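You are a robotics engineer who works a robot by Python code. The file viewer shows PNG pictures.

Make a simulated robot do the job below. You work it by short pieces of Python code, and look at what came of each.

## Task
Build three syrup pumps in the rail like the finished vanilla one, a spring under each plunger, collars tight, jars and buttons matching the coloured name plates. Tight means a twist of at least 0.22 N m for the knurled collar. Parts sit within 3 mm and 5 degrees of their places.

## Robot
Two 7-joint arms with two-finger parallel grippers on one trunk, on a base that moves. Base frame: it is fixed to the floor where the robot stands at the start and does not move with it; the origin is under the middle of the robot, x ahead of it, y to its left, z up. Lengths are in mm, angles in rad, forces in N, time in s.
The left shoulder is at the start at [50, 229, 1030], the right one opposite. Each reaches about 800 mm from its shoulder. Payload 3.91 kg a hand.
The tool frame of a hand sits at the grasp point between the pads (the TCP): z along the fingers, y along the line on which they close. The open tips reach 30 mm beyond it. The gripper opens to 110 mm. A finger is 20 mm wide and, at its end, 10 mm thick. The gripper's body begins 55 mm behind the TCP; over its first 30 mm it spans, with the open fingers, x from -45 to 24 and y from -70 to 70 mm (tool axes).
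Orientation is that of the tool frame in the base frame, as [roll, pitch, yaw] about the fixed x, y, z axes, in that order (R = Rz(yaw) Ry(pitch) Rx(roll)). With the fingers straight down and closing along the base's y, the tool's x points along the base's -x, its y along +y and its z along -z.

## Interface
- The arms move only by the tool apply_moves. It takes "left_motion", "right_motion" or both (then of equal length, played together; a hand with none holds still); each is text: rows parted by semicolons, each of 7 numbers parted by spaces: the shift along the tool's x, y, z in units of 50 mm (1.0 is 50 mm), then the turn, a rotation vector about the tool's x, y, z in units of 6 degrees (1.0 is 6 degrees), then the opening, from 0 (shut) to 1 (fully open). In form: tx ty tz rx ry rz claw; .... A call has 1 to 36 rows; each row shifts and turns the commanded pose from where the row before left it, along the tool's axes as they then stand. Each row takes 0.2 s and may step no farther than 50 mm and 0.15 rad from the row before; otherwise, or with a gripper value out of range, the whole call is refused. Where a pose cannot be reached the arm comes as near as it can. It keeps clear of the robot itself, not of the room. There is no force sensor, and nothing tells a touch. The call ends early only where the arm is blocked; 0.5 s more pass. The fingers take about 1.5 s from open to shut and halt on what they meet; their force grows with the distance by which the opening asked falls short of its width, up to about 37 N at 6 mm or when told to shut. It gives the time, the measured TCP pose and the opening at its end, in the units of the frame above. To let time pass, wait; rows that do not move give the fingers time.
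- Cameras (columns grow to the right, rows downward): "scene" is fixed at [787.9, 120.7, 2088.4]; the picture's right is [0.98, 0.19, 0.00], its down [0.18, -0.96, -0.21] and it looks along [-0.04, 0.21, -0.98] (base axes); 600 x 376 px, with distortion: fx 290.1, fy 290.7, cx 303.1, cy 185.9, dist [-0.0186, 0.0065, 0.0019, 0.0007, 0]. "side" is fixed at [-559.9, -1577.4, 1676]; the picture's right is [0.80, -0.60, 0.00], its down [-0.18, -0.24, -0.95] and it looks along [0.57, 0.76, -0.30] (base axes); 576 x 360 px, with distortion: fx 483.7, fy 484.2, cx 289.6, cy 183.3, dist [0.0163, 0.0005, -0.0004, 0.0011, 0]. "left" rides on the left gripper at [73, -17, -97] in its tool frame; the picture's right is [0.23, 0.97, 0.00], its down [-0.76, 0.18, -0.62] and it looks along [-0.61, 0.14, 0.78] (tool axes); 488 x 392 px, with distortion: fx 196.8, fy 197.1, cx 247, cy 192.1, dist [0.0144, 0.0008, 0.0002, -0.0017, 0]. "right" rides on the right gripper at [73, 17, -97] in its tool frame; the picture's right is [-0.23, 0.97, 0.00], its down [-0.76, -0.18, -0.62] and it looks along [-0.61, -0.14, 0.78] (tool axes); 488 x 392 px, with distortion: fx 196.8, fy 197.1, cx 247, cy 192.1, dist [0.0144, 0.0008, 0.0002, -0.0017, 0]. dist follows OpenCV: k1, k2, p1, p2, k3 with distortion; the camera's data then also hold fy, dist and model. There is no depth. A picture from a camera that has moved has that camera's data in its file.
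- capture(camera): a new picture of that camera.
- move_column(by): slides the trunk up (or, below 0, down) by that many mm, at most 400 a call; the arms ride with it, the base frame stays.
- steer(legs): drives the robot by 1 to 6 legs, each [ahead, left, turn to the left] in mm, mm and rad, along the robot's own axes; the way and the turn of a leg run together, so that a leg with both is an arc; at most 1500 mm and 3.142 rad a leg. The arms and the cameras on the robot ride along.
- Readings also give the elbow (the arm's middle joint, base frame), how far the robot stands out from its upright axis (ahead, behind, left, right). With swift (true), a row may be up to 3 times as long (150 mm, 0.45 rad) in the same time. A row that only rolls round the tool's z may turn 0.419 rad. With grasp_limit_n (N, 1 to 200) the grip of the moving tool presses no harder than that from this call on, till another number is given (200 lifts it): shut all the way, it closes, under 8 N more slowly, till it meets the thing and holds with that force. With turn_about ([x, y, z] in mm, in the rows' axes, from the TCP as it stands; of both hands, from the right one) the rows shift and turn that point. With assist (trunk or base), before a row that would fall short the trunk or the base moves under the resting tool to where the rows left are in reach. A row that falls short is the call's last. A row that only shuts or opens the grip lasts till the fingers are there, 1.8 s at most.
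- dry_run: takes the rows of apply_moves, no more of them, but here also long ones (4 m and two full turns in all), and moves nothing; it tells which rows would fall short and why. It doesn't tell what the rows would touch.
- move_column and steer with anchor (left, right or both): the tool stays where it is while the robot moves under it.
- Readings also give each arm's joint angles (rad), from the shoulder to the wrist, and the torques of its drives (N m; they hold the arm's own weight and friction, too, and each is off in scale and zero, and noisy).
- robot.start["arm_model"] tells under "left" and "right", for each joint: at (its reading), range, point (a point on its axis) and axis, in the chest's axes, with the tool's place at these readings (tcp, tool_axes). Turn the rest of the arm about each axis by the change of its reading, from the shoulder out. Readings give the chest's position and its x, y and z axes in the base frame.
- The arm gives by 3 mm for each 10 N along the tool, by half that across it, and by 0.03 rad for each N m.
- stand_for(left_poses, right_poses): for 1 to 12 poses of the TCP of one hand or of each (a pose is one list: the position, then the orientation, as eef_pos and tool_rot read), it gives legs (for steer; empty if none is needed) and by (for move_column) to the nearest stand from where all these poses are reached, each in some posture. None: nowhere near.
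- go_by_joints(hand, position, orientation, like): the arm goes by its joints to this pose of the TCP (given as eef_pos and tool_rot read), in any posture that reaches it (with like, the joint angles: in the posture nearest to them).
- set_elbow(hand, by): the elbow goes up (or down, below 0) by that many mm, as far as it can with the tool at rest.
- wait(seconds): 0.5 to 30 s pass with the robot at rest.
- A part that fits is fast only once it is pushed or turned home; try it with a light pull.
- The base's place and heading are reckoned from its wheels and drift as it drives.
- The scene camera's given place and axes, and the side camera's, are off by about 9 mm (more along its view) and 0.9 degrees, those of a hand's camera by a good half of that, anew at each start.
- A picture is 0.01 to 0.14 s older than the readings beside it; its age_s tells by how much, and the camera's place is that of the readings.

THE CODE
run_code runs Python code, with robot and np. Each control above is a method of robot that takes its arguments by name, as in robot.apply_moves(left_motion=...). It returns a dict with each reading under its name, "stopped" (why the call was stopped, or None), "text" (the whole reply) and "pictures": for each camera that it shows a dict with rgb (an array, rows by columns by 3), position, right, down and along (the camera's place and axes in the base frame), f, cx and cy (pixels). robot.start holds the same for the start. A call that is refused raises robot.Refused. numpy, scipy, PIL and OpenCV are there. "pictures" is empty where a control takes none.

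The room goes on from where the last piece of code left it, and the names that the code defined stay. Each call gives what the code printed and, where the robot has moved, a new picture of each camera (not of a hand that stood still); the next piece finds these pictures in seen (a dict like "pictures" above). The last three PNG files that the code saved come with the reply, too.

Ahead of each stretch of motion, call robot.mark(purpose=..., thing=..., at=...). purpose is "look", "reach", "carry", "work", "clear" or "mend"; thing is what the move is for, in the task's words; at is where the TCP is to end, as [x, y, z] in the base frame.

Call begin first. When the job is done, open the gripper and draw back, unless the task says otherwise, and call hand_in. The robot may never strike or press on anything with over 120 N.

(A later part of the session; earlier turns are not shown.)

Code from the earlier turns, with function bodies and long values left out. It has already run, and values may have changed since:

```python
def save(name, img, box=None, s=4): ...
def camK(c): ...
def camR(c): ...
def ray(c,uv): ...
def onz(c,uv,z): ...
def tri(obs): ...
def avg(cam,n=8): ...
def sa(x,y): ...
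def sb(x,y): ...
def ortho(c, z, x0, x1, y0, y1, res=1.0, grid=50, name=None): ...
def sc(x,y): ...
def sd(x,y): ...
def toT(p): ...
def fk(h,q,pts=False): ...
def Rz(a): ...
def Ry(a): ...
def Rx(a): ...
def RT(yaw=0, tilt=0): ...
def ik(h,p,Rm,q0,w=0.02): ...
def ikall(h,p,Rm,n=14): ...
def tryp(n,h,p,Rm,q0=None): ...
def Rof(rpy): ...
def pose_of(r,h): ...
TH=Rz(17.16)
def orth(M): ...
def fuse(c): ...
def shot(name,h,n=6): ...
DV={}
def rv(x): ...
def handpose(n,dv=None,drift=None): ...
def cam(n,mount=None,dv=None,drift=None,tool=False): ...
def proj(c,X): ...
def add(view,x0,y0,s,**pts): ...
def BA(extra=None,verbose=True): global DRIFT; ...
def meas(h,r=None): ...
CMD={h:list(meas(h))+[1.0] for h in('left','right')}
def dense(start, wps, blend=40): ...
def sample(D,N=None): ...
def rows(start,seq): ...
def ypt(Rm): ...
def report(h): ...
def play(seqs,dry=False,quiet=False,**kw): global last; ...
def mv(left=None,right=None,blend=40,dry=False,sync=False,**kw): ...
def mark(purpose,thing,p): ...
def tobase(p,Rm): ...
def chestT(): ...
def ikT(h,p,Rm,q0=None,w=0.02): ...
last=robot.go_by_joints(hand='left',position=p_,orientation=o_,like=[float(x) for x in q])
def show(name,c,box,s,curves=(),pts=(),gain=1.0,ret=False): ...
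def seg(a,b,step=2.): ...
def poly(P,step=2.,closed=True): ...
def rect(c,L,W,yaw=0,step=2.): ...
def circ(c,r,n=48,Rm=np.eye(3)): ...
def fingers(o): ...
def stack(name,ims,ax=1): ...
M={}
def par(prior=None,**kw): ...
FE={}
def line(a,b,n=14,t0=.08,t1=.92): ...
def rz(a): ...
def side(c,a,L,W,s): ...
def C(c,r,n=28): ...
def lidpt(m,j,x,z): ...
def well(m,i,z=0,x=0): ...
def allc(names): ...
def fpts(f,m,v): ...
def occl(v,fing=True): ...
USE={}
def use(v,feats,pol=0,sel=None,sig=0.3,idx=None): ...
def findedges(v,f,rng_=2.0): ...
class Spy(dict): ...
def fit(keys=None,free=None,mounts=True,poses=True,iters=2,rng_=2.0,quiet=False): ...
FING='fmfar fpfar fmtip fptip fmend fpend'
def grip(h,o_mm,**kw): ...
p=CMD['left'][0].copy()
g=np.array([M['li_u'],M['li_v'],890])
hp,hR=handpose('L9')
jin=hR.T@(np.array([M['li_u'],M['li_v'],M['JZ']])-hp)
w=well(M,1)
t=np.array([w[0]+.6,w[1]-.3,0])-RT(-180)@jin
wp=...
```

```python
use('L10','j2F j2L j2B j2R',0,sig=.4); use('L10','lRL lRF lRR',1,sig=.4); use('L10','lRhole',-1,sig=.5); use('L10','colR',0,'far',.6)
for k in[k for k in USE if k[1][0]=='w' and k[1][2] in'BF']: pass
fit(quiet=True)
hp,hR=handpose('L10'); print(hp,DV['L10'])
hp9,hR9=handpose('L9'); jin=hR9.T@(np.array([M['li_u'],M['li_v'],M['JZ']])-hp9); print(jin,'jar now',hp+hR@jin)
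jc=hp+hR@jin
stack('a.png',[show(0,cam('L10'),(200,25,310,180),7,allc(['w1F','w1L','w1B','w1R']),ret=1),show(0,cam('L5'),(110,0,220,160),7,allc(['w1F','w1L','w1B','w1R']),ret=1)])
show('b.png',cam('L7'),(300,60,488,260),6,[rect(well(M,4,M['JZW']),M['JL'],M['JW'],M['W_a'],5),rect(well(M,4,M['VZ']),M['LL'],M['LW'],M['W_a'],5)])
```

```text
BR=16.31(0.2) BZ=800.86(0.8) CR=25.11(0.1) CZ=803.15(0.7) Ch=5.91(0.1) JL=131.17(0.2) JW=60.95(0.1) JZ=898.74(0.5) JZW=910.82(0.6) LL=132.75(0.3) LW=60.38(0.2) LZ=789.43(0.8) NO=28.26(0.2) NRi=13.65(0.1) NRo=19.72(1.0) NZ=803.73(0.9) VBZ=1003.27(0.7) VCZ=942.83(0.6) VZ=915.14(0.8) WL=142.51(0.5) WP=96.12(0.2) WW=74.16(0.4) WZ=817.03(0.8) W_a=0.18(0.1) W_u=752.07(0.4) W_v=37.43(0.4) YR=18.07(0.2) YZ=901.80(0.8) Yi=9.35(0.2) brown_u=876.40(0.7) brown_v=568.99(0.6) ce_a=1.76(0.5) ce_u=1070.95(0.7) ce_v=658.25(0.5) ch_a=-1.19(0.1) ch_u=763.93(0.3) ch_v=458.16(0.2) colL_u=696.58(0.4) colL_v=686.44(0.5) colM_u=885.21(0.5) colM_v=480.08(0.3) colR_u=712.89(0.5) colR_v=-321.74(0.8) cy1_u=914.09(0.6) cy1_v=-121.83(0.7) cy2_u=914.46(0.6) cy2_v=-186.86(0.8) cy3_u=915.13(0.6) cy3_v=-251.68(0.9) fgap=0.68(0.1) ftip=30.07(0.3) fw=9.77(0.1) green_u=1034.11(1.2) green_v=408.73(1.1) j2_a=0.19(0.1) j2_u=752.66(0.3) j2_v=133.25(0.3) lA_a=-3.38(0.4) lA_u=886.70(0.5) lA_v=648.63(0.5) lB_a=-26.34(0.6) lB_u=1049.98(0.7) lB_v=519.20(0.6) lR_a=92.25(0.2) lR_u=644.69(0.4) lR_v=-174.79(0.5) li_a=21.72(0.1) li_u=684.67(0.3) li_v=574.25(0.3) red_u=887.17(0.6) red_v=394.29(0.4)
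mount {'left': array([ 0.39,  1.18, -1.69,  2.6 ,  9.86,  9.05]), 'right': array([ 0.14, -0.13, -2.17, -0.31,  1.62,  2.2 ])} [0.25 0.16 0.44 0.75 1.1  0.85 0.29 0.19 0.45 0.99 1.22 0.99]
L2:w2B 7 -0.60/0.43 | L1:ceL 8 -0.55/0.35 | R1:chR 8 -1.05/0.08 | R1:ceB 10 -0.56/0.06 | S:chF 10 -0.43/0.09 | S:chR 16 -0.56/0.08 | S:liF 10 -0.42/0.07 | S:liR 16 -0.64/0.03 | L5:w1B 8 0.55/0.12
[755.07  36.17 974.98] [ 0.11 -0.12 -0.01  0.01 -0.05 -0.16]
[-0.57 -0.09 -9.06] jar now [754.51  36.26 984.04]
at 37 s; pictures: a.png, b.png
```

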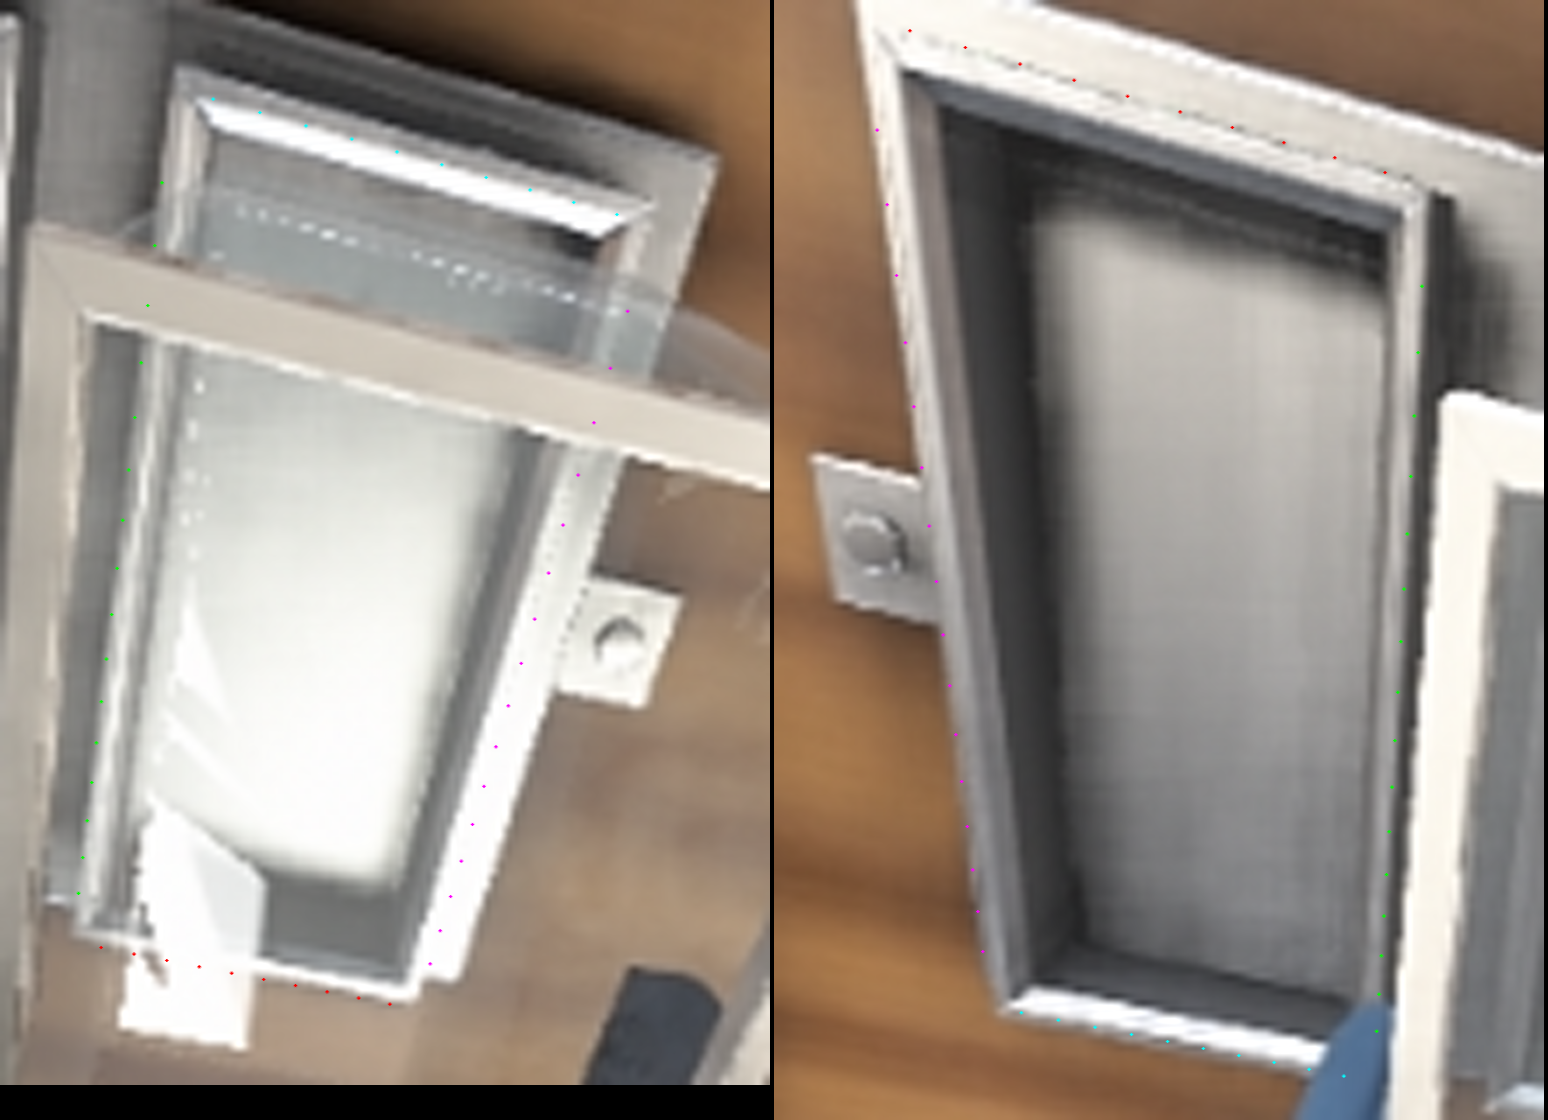

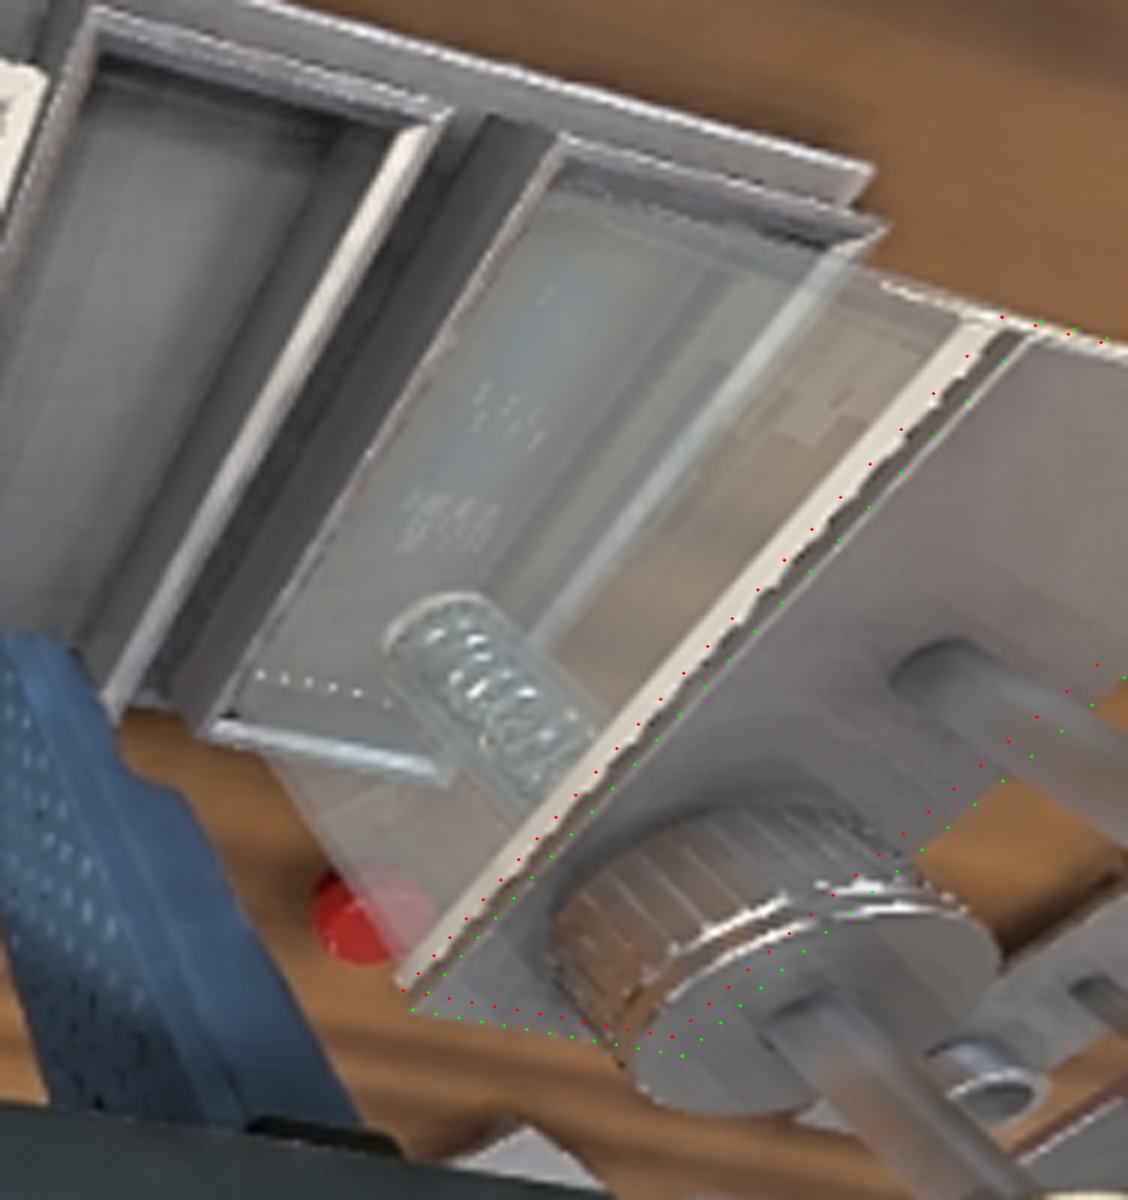

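```python
t=CMD['left'][0]+np.r_[np.array([752.95,37.15])-jc[:2],0]; t[2]=902
mark('carry','lime jar',t)
mv(left=[((t[0],t[1],940),None,None,30),(t,None,None,14)])
shot('L11','left')
show('a.png',cam('L11'),(0,0,488,280),3.5,allc(['j1F','j1L','j1B','j1R','j2F','j2L','j2B','j2R']))
```

```text
t 38.6 6 rows
left at [754.3  38.6 902. ] yaw/tilt/roll [-179.86   -0.29    0.03] err [ 2.4  0.6 -0. ] [-1. -5. -1.] open 59.8 q [1.438, -0.267, -1.717, 1.3, 1.471, -1.429, -1.573] tq [10.97, -1.66, 6.64, 1.26, 0.78, -0.04, 0.06] elbow [ 732.  336. 1136.]
at 39 s; pictures: scene, left, side, a.png
```

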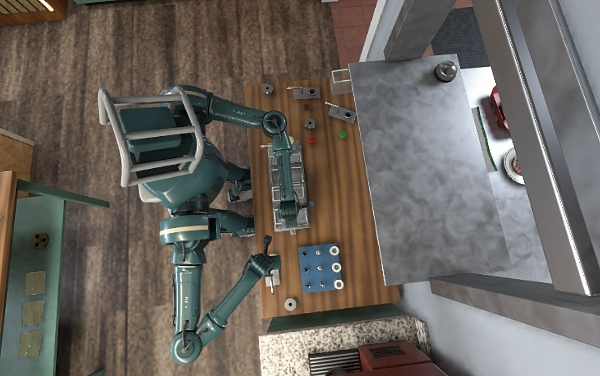

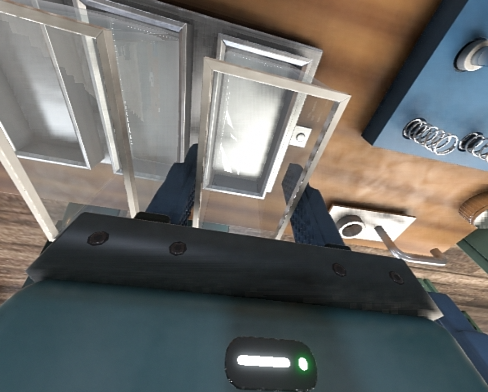

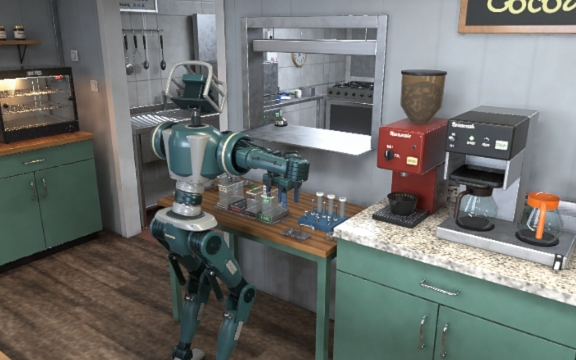

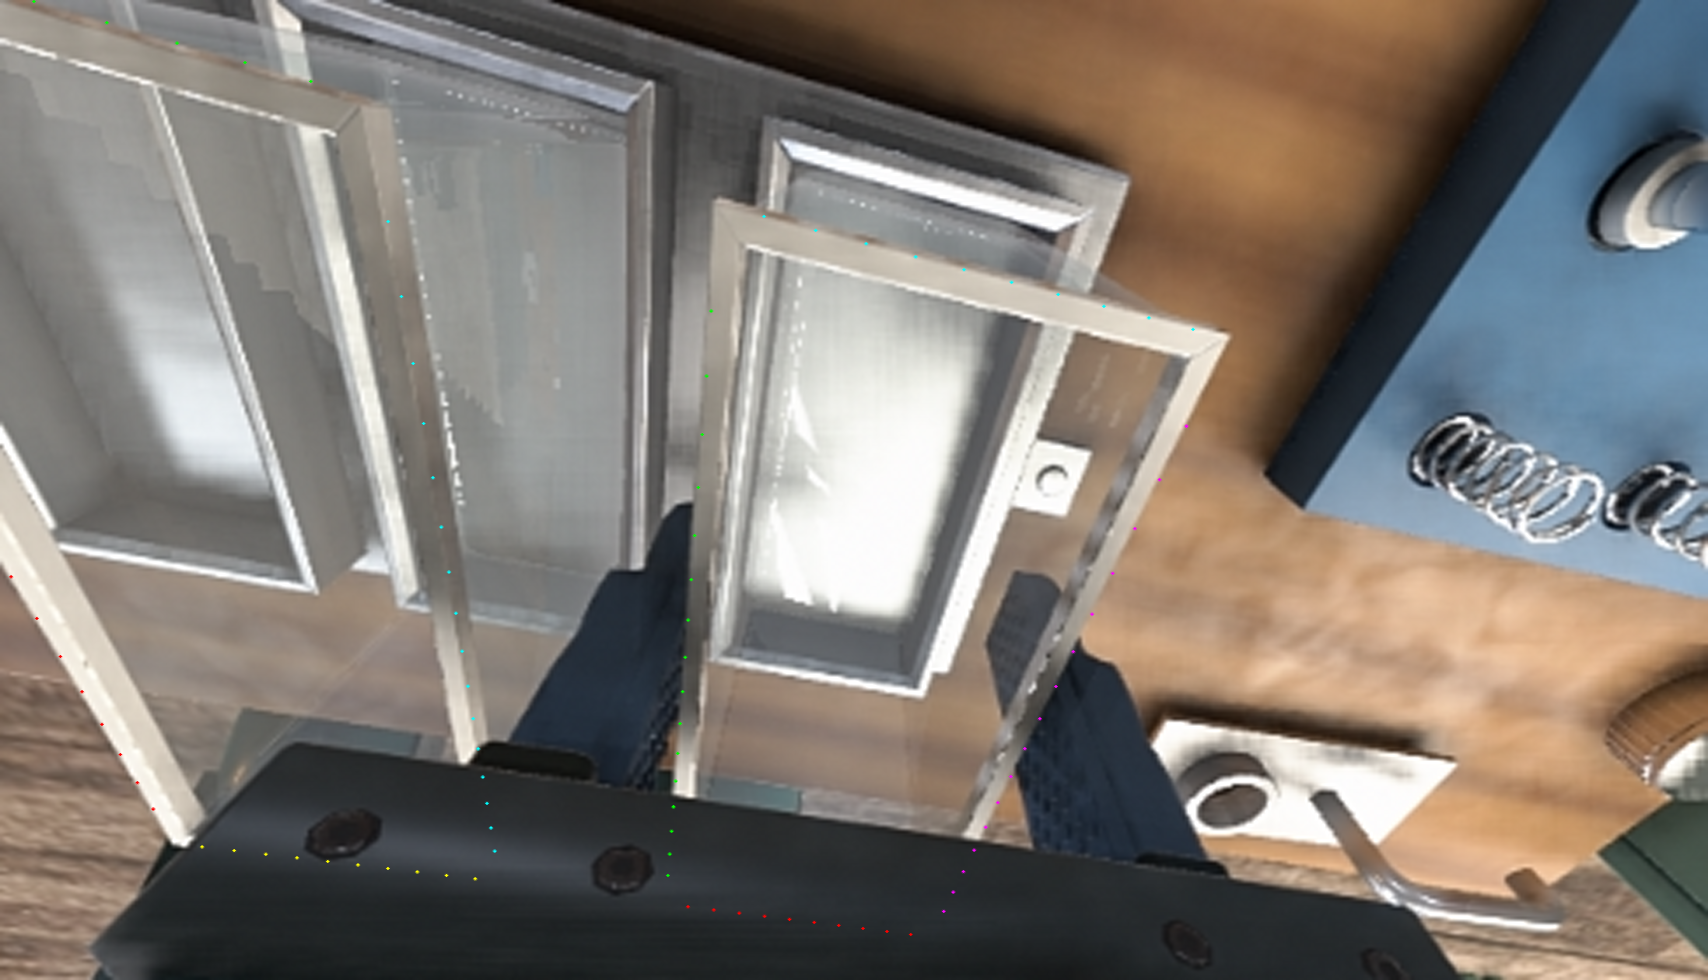

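```python
print('shelf',tri([(cam('S'),sa(777,1150)),(cam('D'),sb(1245,150))]),tri([(cam('S'),sa(593,47)),(cam('D'),sb(495,25))]))
ct=cam('L11',tool=True)
for uv in[(26,271),(82,213),(402,259),(443,316),(10,300),(40,283),(440,322),(480,350)]:
    v=ray(ct,uv); o=ct['position']; print(uv,[(o+v*(x-o[0])/v[0]).round() for x in(18,24,30)])
Sn=avg('scene'); Dn=avg('side')
def withimg(n,c): o=cam(n); o['rgb']=c['rgb']; return o
def box(h,lo,hi):
    p,Rm=meas(h); E=[]
    import itertools
    Cn=np.array(list(itertools.product(*zip(lo,hi))),float)
    for i in range(8):
        for j in range(i+1,8):
            if np.sum(Cn[i]!=Cn[j])==1: E.append(seg(p+Rm@Cn[i],p+Rm@Cn[j],8))
    return np.vstack(E)
B=[box(h,(-45,-70,-135),(24,70,-55)) for h in('left','right')]
show('a.png',withimg('S',Sn),(230,170,330,300),10,B)
show('b.png',withimg('D',Dn),(230,130,330,240),12,B)
```

```text
shelf (array([1050.56, -248.82, 1084.73]), [[0.3, 0.3], [-0.3, 0.1]]) (array([1044.71,  584.02, 1083.62]), [[0.5, 0.6], [-0.5, -0.2]])
(26, 271) [array([ 18., -58., -72.]), array([ 24., -53., -75.]), array([ 30., -49., -78.])]
(82, 213) [array([ 18., -58., -52.]), array([ 24., -53., -57.]), array([ 30., -49., -62.])]
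(402, 259) [array([ 18.,  61., -52.]), array([ 24.,  53., -57.]), array([ 30.,  44., -62.])]
(443, 316) [array([ 18.,  61., -72.]), array([ 24.,  53., -75.]), array([ 30.,  45., -78.])]
(10, 300) [array([ 18., -56., -78.]), array([ 24., -51., -81.]), array([ 30., -47., -83.])]
(40, 283) [array([ 18., -53., -74.]), array([ 24., -49., -77.]), array([ 30., -45., -80.])]
(440, 322) [array([ 18.,  58., -74.]), array([ 24.,  50., -77.]), array([ 30.,  42., -80.])]
(480, 350) [array([ 18.,  66., -81.]), array([ 24.,  57., -83.]), array([ 30.,  48., -84.])]
at 39 s; pictures: a.png, b.png
```

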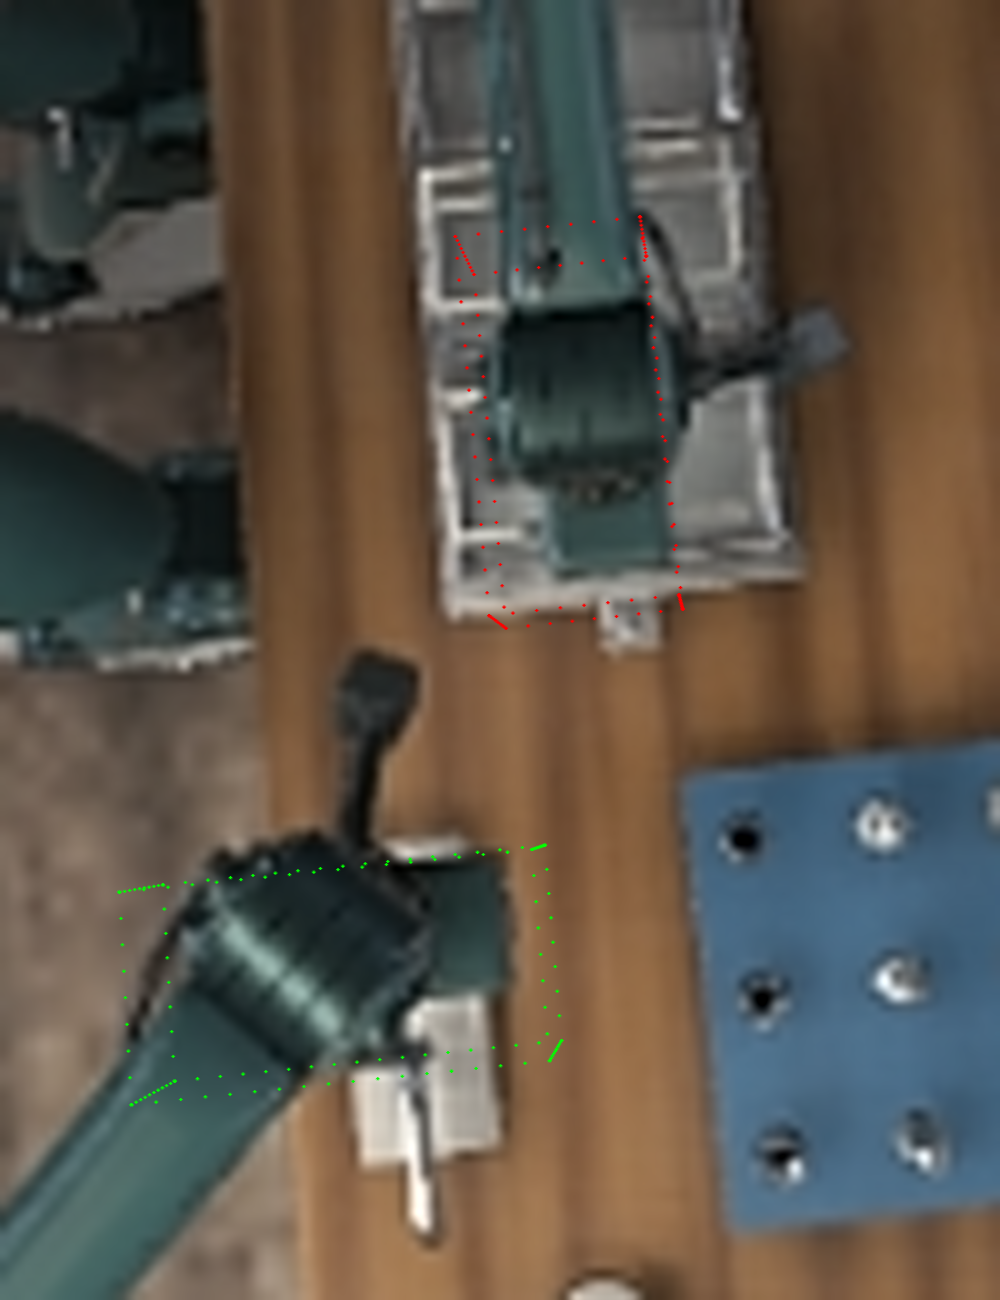

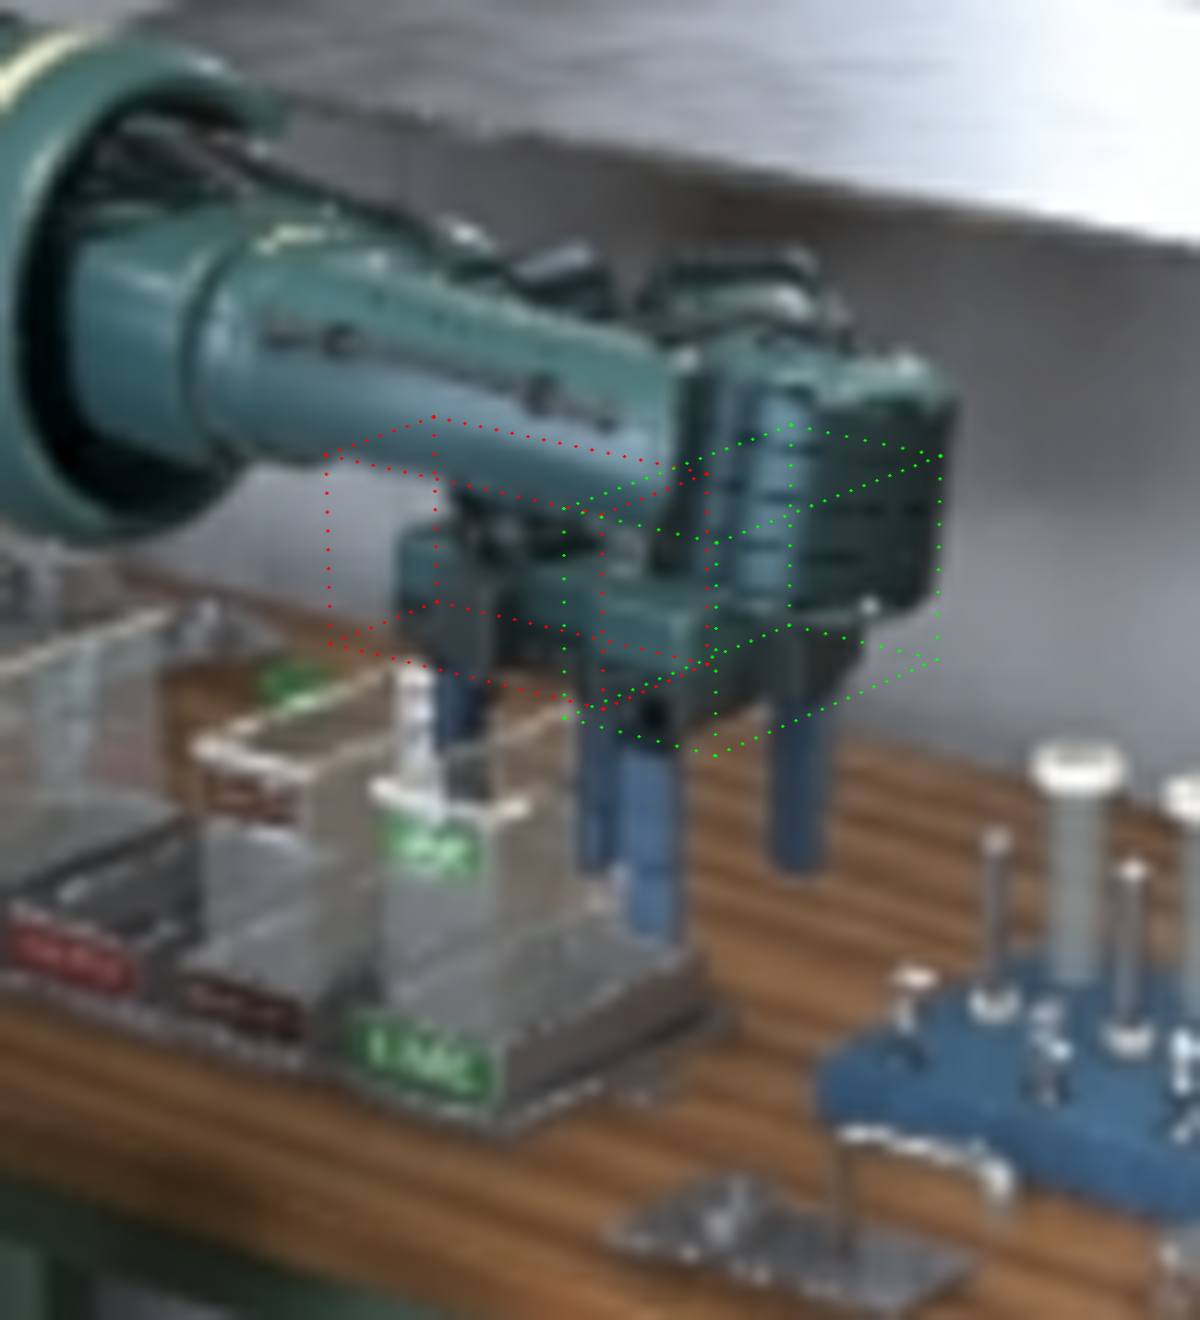

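```python
import itertools
def boxpts(lo,hi,st=8):
    g=[np.linspace(a,b,max(2,int((b-a)/st)+2)) for a,b in zip(lo,hi)]
    P=np.array(list(itertools.product(*g))); on=np.any((np.abs(P-np.array(lo))<1e-6)|(np.abs(P-np.array(hi))<1e-6),1); return P[on]
def cylpts(c,r,z0,z1,st=8): return np.vstack([circ((c[0],c[1],z),r,max(8,int(6.3*r/st))) for z in np.linspace(z0,z1,max(2,int(abs(z1-z0)/st)+2))])
def handpts(h,o):
    s=-1 if h=='left' else 1; o=o/2
    F=np.vstack([boxpts((-10,o,5),(10,o+10,30),5),boxpts((-10,o,-55),(10,o+19,8),6)]); F=np.vstack([F,F*[1,-1,1]])
    return {'fing':F,'body':np.vstack([boxpts((-24,-max(58,o+15),-112),(24,max(58,o+15),-55)),boxpts((-45,-22,-110),(-24,22,-55))]),
      'cam':boxpts((58,s*17-17,-125),(100,s*17+17,-85)),'wrist':np.vstack([cylpts((0,0),36,-150,-112),cylpts((0,0),48,-210,-150),cylpts((0,0),35,-228,-210)])}
def sbox(c,a,L,W,z0,z1):
    Q=rz(a); c=np.array([c[0],c[1],(z0+z1)/2]); hs=np.array([L/2,W/2,(z1-z0)/2])
    def f(P): d=np.abs((P-c)@Q)-hs; return np.linalg.norm(np.maximum(d,0),axis=1)+np.minimum(d.max(1),0)
    return f
def scyl(c,r,z0,z1):
    def f(P): d=np.c_[np.hypot(P[:,0]-c[0],P[:,1]-c[1])-r,np.abs(P[:,2]-(z0+z1)/2)-(z1-z0)/2]; return np.linalg.norm(np.maximum(d,0),axis=1)+np.minimum(d.max(1),0)
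    return f
def uni(*fs): return lambda P: np.min([f(P) for f in fs],0)
def slid(c,a,z):
    c=np.array([c[0],c[1],0]);Q=rz(a)
    return uni(sbox(c,a,133,61,z-12,z),scyl(c+Q@[28.3,0,0],20,z,z+14.5),scyl(c+Q@[-22,0,0],5,z,z+66),sbox(c+Q@[-62,0,0],a,85,10,z+50,z+67),scyl(c+Q@[-100,0,0],5,z+36,z+66))
AX={i:well(M,i,0,M['NO'])+[.8,-.2,0] for i in(1,2,3,4)}
ENV={'shelf':sbox((1345,168),0.4,600,850,1080,1086),'table':sbox((885,170),0,595,1090,700,777),'rail':sbox(well(M,2.5),0.2,162,390,777,817),'wall':sbox((1230,0),0,100,1500,0,1080),
 'van':uni(sbox(well(M,4),.2,133,61,789,915),slid(well(M,4),.2,915),scyl(AX[4],25.2,915,943),scyl(AX[4],6,943,1003),scyl(AX[4],17,980,1003.5)),
 'j1':sbox(well(M,1),.2,132,61,789,911),'j2':sbox(well(M,2),.2,132,61,789,911),'ce':sbox((M['ce_u'],M['ce_v']),M['ce_a'],132,61,777,899),
 'rack':sbox((857,-187),.8,172,192,777,805)}
for j in('lR','lA','lB'): ENV[j]=slid((M[j+'_u'],M[j+'_v']),M[j+'_a'],789.4)
for j in('colM','colL','colR'): ENV[j]=scyl((M[j+'_u'],M[j+'_v']),25.2,777,803)
for j in('red','green','brown'): ENV[j]=scyl((M[j+'_u'],M[j+'_v']),17,777,801)
for i in(1,2,3):
    c=np.array([M['cy%d_u'%i],M['cy%d_v'%i]]); ENV['cy%d'%i]=uni(scyl(c,12,800,902),scyl(c,18.2,892,902)); ENV['pl%d'%i]=scyl(c-[61,0],5.5,800,888); ENV['sp%d'%i]=scyl(c-[117,1],9,800,845)
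def check(h,wp,blend=40,held=None,start=None,skip=(),lim=25,other=True):
    seq=sample(dense(CMD[h] if start is None else start,wp,blend),60); best={}
    env={k:f for k,f in ENV.items() if k not in skip}
    if other:
        oh='left' if h=='right' else 'right'; op,oR=meas(oh); el=TH.T@last[oh+'_elbow']; wr=op-190*oR[:,2]
        def oth(P):
            d=uni(sbox((10,0),0,170,140,-230,30))((P-op)@oR); t=np.clip((P-wr)@(el-wr)/np.sum((el-wr)**2),0,1)
            return np.minimum(d,np.linalg.norm(P-wr-t[:,None]*(el-wr),axis=1)-45)
        env['otherarm']=oth
    for i,(p,Rm,o) in enumerate(seq):
        hp=handpts(h,last[h+'_opening'] if (held is not None and o==0) else o*110) if i==0 or o!=seq[i-1][2] else hp
        parts=dict(hp); 
        if held is not None: parts['held']=held
        for pn,Pp in parts.items():
            W=p+Pp@Rm.T
            for k,f in env.items():
                d=f(W).min()
                if d<best.get((pn,k),(lim,))[0]: best[(pn,k)]=(d,p.round())
    for k,v in sorted(best.items(),key=lambda t:t[1][0]): print('  ',k,'%.1f'%v[0],v[1])
    return seq[-1]
a=M['ce_a']; Rc=RT(a-180,-27); ce=np.array([M['ce_u'],M['ce_v'],0]); ax=rz(a)[:,0]
gce=ce-11*ax+[0,0,892]
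p=CMD['left'][0].copy()
wp=[((p[0]+1,p[1],965),None,76),((890,200,1015),RT(-180,-8),84),((925,540,990),RT(a-180,-24)),(ce-115*ax+[0,0,935],Rc)]
st=[p,CMD['left'][1],76/110]
e=check('left',wp,70,start=st); print('in'); e=check('left',[(gce,None)],start=e)
held=(np.vstack([boxpts((-66,-31,777),(66,31,899))])@rz(a).T+ce-gce)@Rc
w3=well(M,3)+[1,-.2,0]; pce=w3+[11,0,904]
wp2=[(gce+[-6,0,30],None),(gce+[-68,-2,40],None),((935,620,1010),RT(-160,-27)),((920,440,1025),RT(-85,-27)),((895,245,1020),RT(-10,-27)),((pce[0],pce[1],985),RT(.2,-27)),(pce,None)]
print('out'); check('left',wp2,40,held,start=[gce,Rc,60/110],skip=('ce',));
q=None
for w_ in wp+[(gce,Rc)]+wp2:
    if w_[1] is not None: Rl=w_[1]
    elif q is None: Rl=CMD['left'][1]
    q,e1,e2,el=ikT('left',w_[0],Rl,q); print(q,round(e1,1),el.round())
```

```text
('fing', 'j1') 6.9 [752.  38. 937.]
   ('fing', 'j2') 8.1 [752.  38. 903.]
   ('body', 'otherarm') 24.4 [752.  38. 903.]
in
   ('fing', 'ce') 11.5 [1019.  657.  909.]
   ('body', 'ce') 23.8 [1060.  658.  892.]
out
   ('held', 'rail') -19.6 [763. 229. 904.]
   ('held', 'van') -1.6 [ 886.  253. 1018.]
   ('held', 'table') 3.5 [1059.  658.  895.]
   ('fing', 'j2') 16.4 [763. 229. 908.]
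   ('body', 'van') 16.8 [763. 229. 904.]
   ('fing', 'van') 16.9 [763. 229. 908.]
   ('held', 'lA') 21.5 [990. 652. 940.]
[ 1.54 -0.26 -1.61  1.34  1.55 -1.53 -1.56] 0.0 [ 735.  338. 1168.]
[ 1.65  0.19 -1.59  1.44  1.51 -1.53 -1.91] 0.0 [ 745.  476. 1200.]
[ 1.59  1.09 -1.64  1.74  1.3  -1.19 -2.42] 0.0 [ 595.  699. 1180.]
[ 1.46  1.14 -1.66  1.41  1.4  -0.94 -2.79] 0.0 [ 580.  707. 1160.]
[ 1.42  0.75 -1.74  0.8   1.57 -0.81 -2.98] 8.1 [ 673.  631. 1138.]
[ 1.48  0.79 -1.73  0.86  1.57 -0.87 -2.98] 5.7 [ 667.  641. 1153.]
[ 1.52  1.02 -1.75  1.22  1.5  -0.89 -2.87] 0.0 [ 614.  687. 1165.]
[ 1.69  1.15 -1.72  1.64  1.26 -1.21 -2.25] 0.0 [ 578.  708. 1192.]
[ 1.72  0.5  -1.76  1.38  1.44 -1.86 -0.66] 0.0 [ 716.  566. 1217.]
[ 1.61  0.02 -1.6   0.8   1.89 -1.96  0.64] 0.0 [ 749.  423. 1188.]
[ 1.54  0.3  -1.6   1.58  1.99 -1.67  1.28] 0.0 [ 739.  509. 1166.]
[ 1.41  0.28 -1.69  1.52  1.87 -1.56  1.21] 0.0 [ 737.  503. 1127.]
at 39 s; pictures: none, as the robot has not moved
```

```python
cp,cR=chestT()
for q in ikall('left',cR.T@(gce-cp),cR.T@Rc,30): print(q,(cR@fk('left',q,1)[2][3]+cp).round())
mv(left=wp+[(gce,None)],blend=70,dry=True)
```

```text
[ 1.05  0.27  0.38  0.64  0.   -1.26  2.69] [ 703.  525. 1045.]
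[ 1.57  0.14  2.27  0.64  1.36  0.83 -0.85] [ 743.  493. 1165.]
[ 1.07  0.56 -0.56  0.64 -2.32  1.14 -0.16] [ 680.  590. 1064.]
[ 1.05  0.51 -0.39  0.64 -2.46  1.18 -0.2 ] [ 683.  580. 1056.]
[ 1.3   0.68 -1.4   0.64 -1.68  0.93 -0.05] [ 680.  615. 1113.]
[ 1.31  0.06  1.44  0.64 -0.97 -1.1   2.36] [ 737.  475. 1102.]
[ 1.02  0.43 -0.11  0.64  0.44 -1.23  2.86] [ 689.  562. 1047.]
[ 1.08  0.21  0.59  0.64 -0.19 -1.26  2.62] [ 710.  511. 1050.]
[ 1.07  0.55 -0.55  0.64  0.81 -1.15  2.98] [ 680.  589. 1064.]
[ 1.6   0.61 -2.36  0.64  2.33 -0.69  2.98] [ 699.  600. 1170.]
[ 1.33  0.69 -1.49  0.64 -1.61  0.91 -0.04] [ 681.  616. 1119.]
[ 1.57  0.63 -2.26  0.64 -0.92  0.71 -0.13] [ 696.  604. 1165.]
[ 1.31  0.06  1.43  0.64  2.18  1.1  -0.78] [ 737.  475. 1101.]
[ 1.38  0.69 -1.63  0.64 -1.49  0.87 -0.04] [ 683.  616. 1128.]
[ 1.07  0.55 -0.55  0.64  0.81 -1.15  2.98] [ 680.  589. 1064.]
[ 1.47  0.08  1.92  0.64 -1.42 -0.95  2.29] [ 743.  479. 1140.]
[ 1.35  0.69 -1.54  0.64 -1.57  0.9  -0.04] [ 682.  616. 1122.]
[ 1.03  0.46 -0.22  0.64 -2.61  1.21 -0.25] [ 686.  569. 1050.]
[ 1.23  0.67 -1.18  0.64 -1.84  0.99 -0.06] [ 679.  612. 1100.]
[ 1.07  0.55 -0.55  0.64  0.81 -1.15  2.98] [ 680.  589. 1064.]
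[ 1.34  0.06  1.52  0.64 -1.04 -1.08  2.34] [ 738.  474. 1108.]
[ 1.03  0.46 -0.21  0.64  0.53 -1.21  2.89] [ 686.  569. 1050.]
[ 1.18  0.11  1.01  0.64 -0.58 -1.2   2.47] [ 725.  486. 1071.]
25 rows: left hand would fall short: row 24, 25 (row 24: joint 7 at its end (1 is at the shoulder); short by 19.0 mm and 0.0 rad; another posture of the arm reaches the last pose; with assist the robot looks for a place from which the rows are in reach)
at 39 s; pictures: scene, side
```

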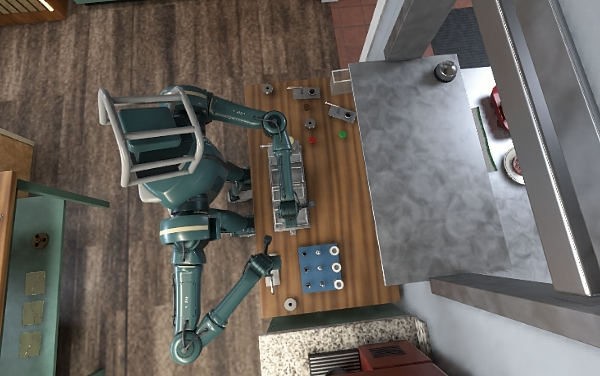

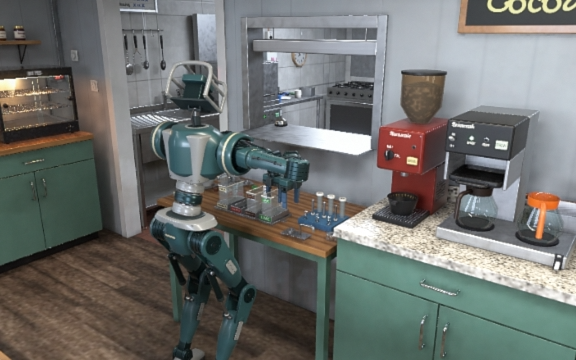

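```python
Rc=RT(a,26)
wp=[((p[0]+1,p[1],985),None,76),((860,170,1040),RT(-120,6),84),((895,400,1040),RT(-55,16)),((925,590,985),RT(-8,24)),(ce-110*ax+[0,0,940],Rc)]
e=check('left',wp,70,start=st); print('in'); e=check('left',[(gce,None)],start=e)
held=(np.vstack([boxpts((-66,-31,777),(66,31,899))])@rz(a).T+ce-gce)@Rc
wp2=[(gce+[-6,0,32],None),(gce+[-68,-2,42],None),((925,615,1000),RT(-20,26)),((905,470,1005),RT(-100,26)),((905,330,1000),RT(-160,26)),((885,235,995),RT(-179,26)),((pce[0],pce[1],975),RT(-179.8,26))]
print('out'); check('left',wp2+[(pce,None)],35,held,start=[gce,Rc,60/110],skip=('ce',));
q=None
for w_ in wp+[(gce,Rc)]+wp2:
    if w_[1] is not None: Rl=w_[1]
    elif q is None: Rl=CMD['left'][1]
    q,e1,e2,el=ikT('left',w_[0],Rl,q); print(q,round(e1,1),el.round())
mv(left=wp+[(gce,None)],blend=70,dry=True)
```

```text
('fing', 'j1') 6.9 [752.  38. 905.]
   ('fing', 'j2') 8.1 [752.  38. 905.]
   ('body', 'otherarm') 24.4 [752.  38. 905.]
in
   ('fing', 'ce') 11.5 [1055.  658.  894.]
out
   ('held', 'rail') -19.6 [763. 229. 904.]
   ('held', 'van') -4.0 [895. 283. 998.]
   ('held', 'table') 3.7 [1059.  658.  896.]
   ('cam', 'shelf') 12.6 [ 902.  324. 1000.]
   ('fing', 'j2') 16.4 [763. 229. 908.]
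   ('body', 'van') 16.8 [763. 229. 904.]
   ('fing', 'van') 16.9 [763. 229. 919.]
   ('held', 'lB') 20.2 [938. 621. 987.]
   ('held', 'lA') 21.5 [1006.  655.  933.]
[ 1.57 -0.26 -1.58  1.34  1.58 -1.56 -1.56] 0.0 [ 735.  338. 1178.]
[ 1.64  0.14 -1.5   1.37  1.7  -1.6  -0.87] 0.0 [ 747.  460. 1200.]
[ 1.59  0.85 -1.46  1.72  1.63 -1.42 -0.11] 0.0 [ 655.  654. 1184.]
[ 1.47  1.18 -1.5   1.65  1.4  -1.15  0.34] 0.0 [ 569.  712. 1165.]
[ 1.39  1.12 -1.52  1.38  1.37 -1.01  0.32] 0.0 [ 584.  704. 1151.]
[ 1.32  0.67 -1.44  0.61  1.51 -0.94 -0.06] 0.1 [ 684.  612. 1117.]
[ 1.37  0.74 -1.45  0.74  1.48 -1.    0.01] 0.0 [ 673.  629. 1132.]
[ 1.36  1.01 -1.48  1.21  1.39 -1.01  0.24] 0.0 [ 612.  686. 1142.]
[ 1.43  1.23 -1.41  1.57  1.54 -1.14 -0.03] 0.0 [ 556.  718. 1164.]
[ 1.4   0.89 -1.31  1.38  1.88 -1.55 -1.28] 0.0 [ 642.  664. 1147.]
[ 1.48  0.35 -1.4   1.04  1.82 -1.87 -2.06] 0.0 [ 734.  525. 1153.]
[ 1.49  0.08 -1.45  0.92  1.79 -1.91 -2.24] 0.0 [ 748.  441. 1155.]
[ 1.39  0.3  -1.45  1.59  1.84 -1.77 -1.82] 0.0 [ 735.  508. 1127.]
33 rows: every row is in reach
at 39 s; pictures: scene, side
```

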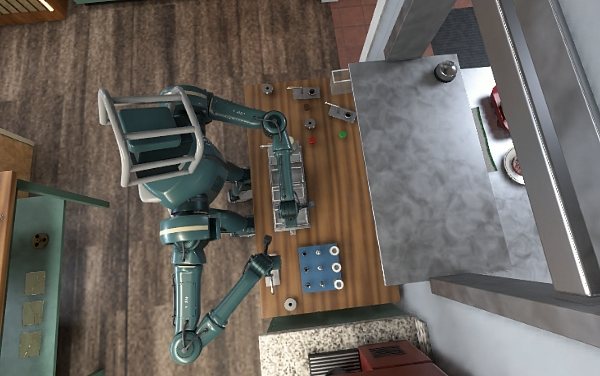

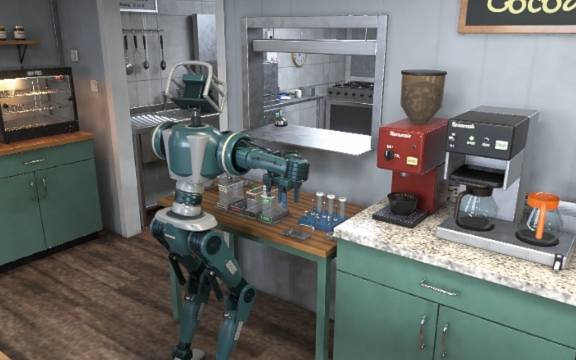

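```python
wp2=[(gce+[-6,0,32],None),(gce+[-68,-2,42],None),((920,615,1005),RT(-15,26)),((890,470,1035),RT(-60,26)),((885,320,1045),RT(-95,26)),((850,205,1050),RT(-130,26)),((785,215,1045),RT(-170,26)),((pce[0],pce[1],1020),RT(-179.8,26)),((pce[0],pce[1],975),None)]
print('out'); check('left',wp2,35,held,start=[gce,Rc,60/110],skip=('ce',));
q=np.array([1.32,0.67,-1.44,0.61,1.51,-0.94,-0.06]);Rl=Rc
for w_ in wp2:
    if w_[1] is not None: Rl=w_[1]
    q,e1,e2,el=ikT('left',w_[0],Rl,q); print(q,round(e1,1),el.round())
mark('clear','lime jar',p+[0,0,80])
play({'left':[(p+[1,0,0],CMD['left'][1],74/110.)]*2},quiet=True)
mv(left=[((p[0]+1,p[1],975),None)]); shot('L12','left')
mark('reach','cherry jar',wp[-1][0])
mv(left=[((p[0]+5,p[1]+3,1000),None)]+wp[1:],blend=70)
shot('L13','left')
show('a.png',cam('L12'),(0,0,488,280),3.5,allc(['j1F','j1L','j1B','j1R','j2F','j2L','j2B','j2R']))
show('b.png',cam('L13'),(0,0,488,280),3.5,allc(['ceF','ceL','ceB','ceR','lBF','lBL','lBB','lBR','lBhole','lAB','lAhole']))
```

```text
out
   ('held', 'table') 3.1 [1059.  658.  895.]
   ('held', 'j2') 18.1 [ 789.  215. 1043.]
   ('held', 'lA') 19.3 [996. 654. 937.]
[ 1.37  0.74 -1.45  0.74  1.48 -1.    0.01] 0.0 [ 673.  629. 1132.]
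[ 1.36  1.01 -1.48  1.21  1.39 -1.01  0.24] 0.0 [ 612.  686. 1142.]
[ 1.45  1.25 -1.42  1.62  1.49 -1.15  0.1 ] 0.0 [ 551.  720. 1166.]
[ 1.47  1.09 -1.35  1.73  1.74 -1.29 -0.44] 0.0 [ 595.  699. 1166.]
[ 1.5   0.69 -1.35  1.59  1.84 -1.42 -0.78] 0.0 [ 687.  617. 1164.]
[ 1.52  0.32 -1.35  1.39  1.91 -1.6  -1.18] 0.0 [ 738.  514. 1166.]
[ 1.5   0.26 -1.36  1.49  1.95 -1.82 -1.66] 0.0 [ 742.  497. 1161.]
[ 1.46  0.29 -1.39  1.59  1.92 -1.84 -1.78] 0.0 [ 738.  507. 1148.]
[ 1.39  0.3  -1.44  1.59  1.84 -1.78 -1.82] 0.0 [ 735.  508. 1126.]
t 40.2 4 rows
left at [753.2  38.6 975.5] yaw/tilt/roll [-179.86    0.23   -0.03] err [0.4 0.6 0.5] [ 1.  4. -1.] open 73.6 q [1.557, -0.255, -1.602, 1.335, 1.569, -1.541, -1.566] tq [12.37, -0.18, 6.47, 0.16, 0.15, -0.16, -0.01] elbow [ 734.  336. 1171.]
t 46.1 27 rows
left at [960.8 655.2 939.6] yaw/tilt/roll [ 1.9  25.78 -0.26] err [-0.2  0.3 -0.4] [-4.  4.  0.] open 84.0 q [1.374, 1.119, -1.504, 1.372, 1.375, -1.012, 0.316] tq [11.36, 2.35, 6.57, 0.81, -0.12, 0.42, 0.11] elbow [ 585.  701. 1152.]
at 46 s; pictures: scene, left, side, a.png, b.png
```

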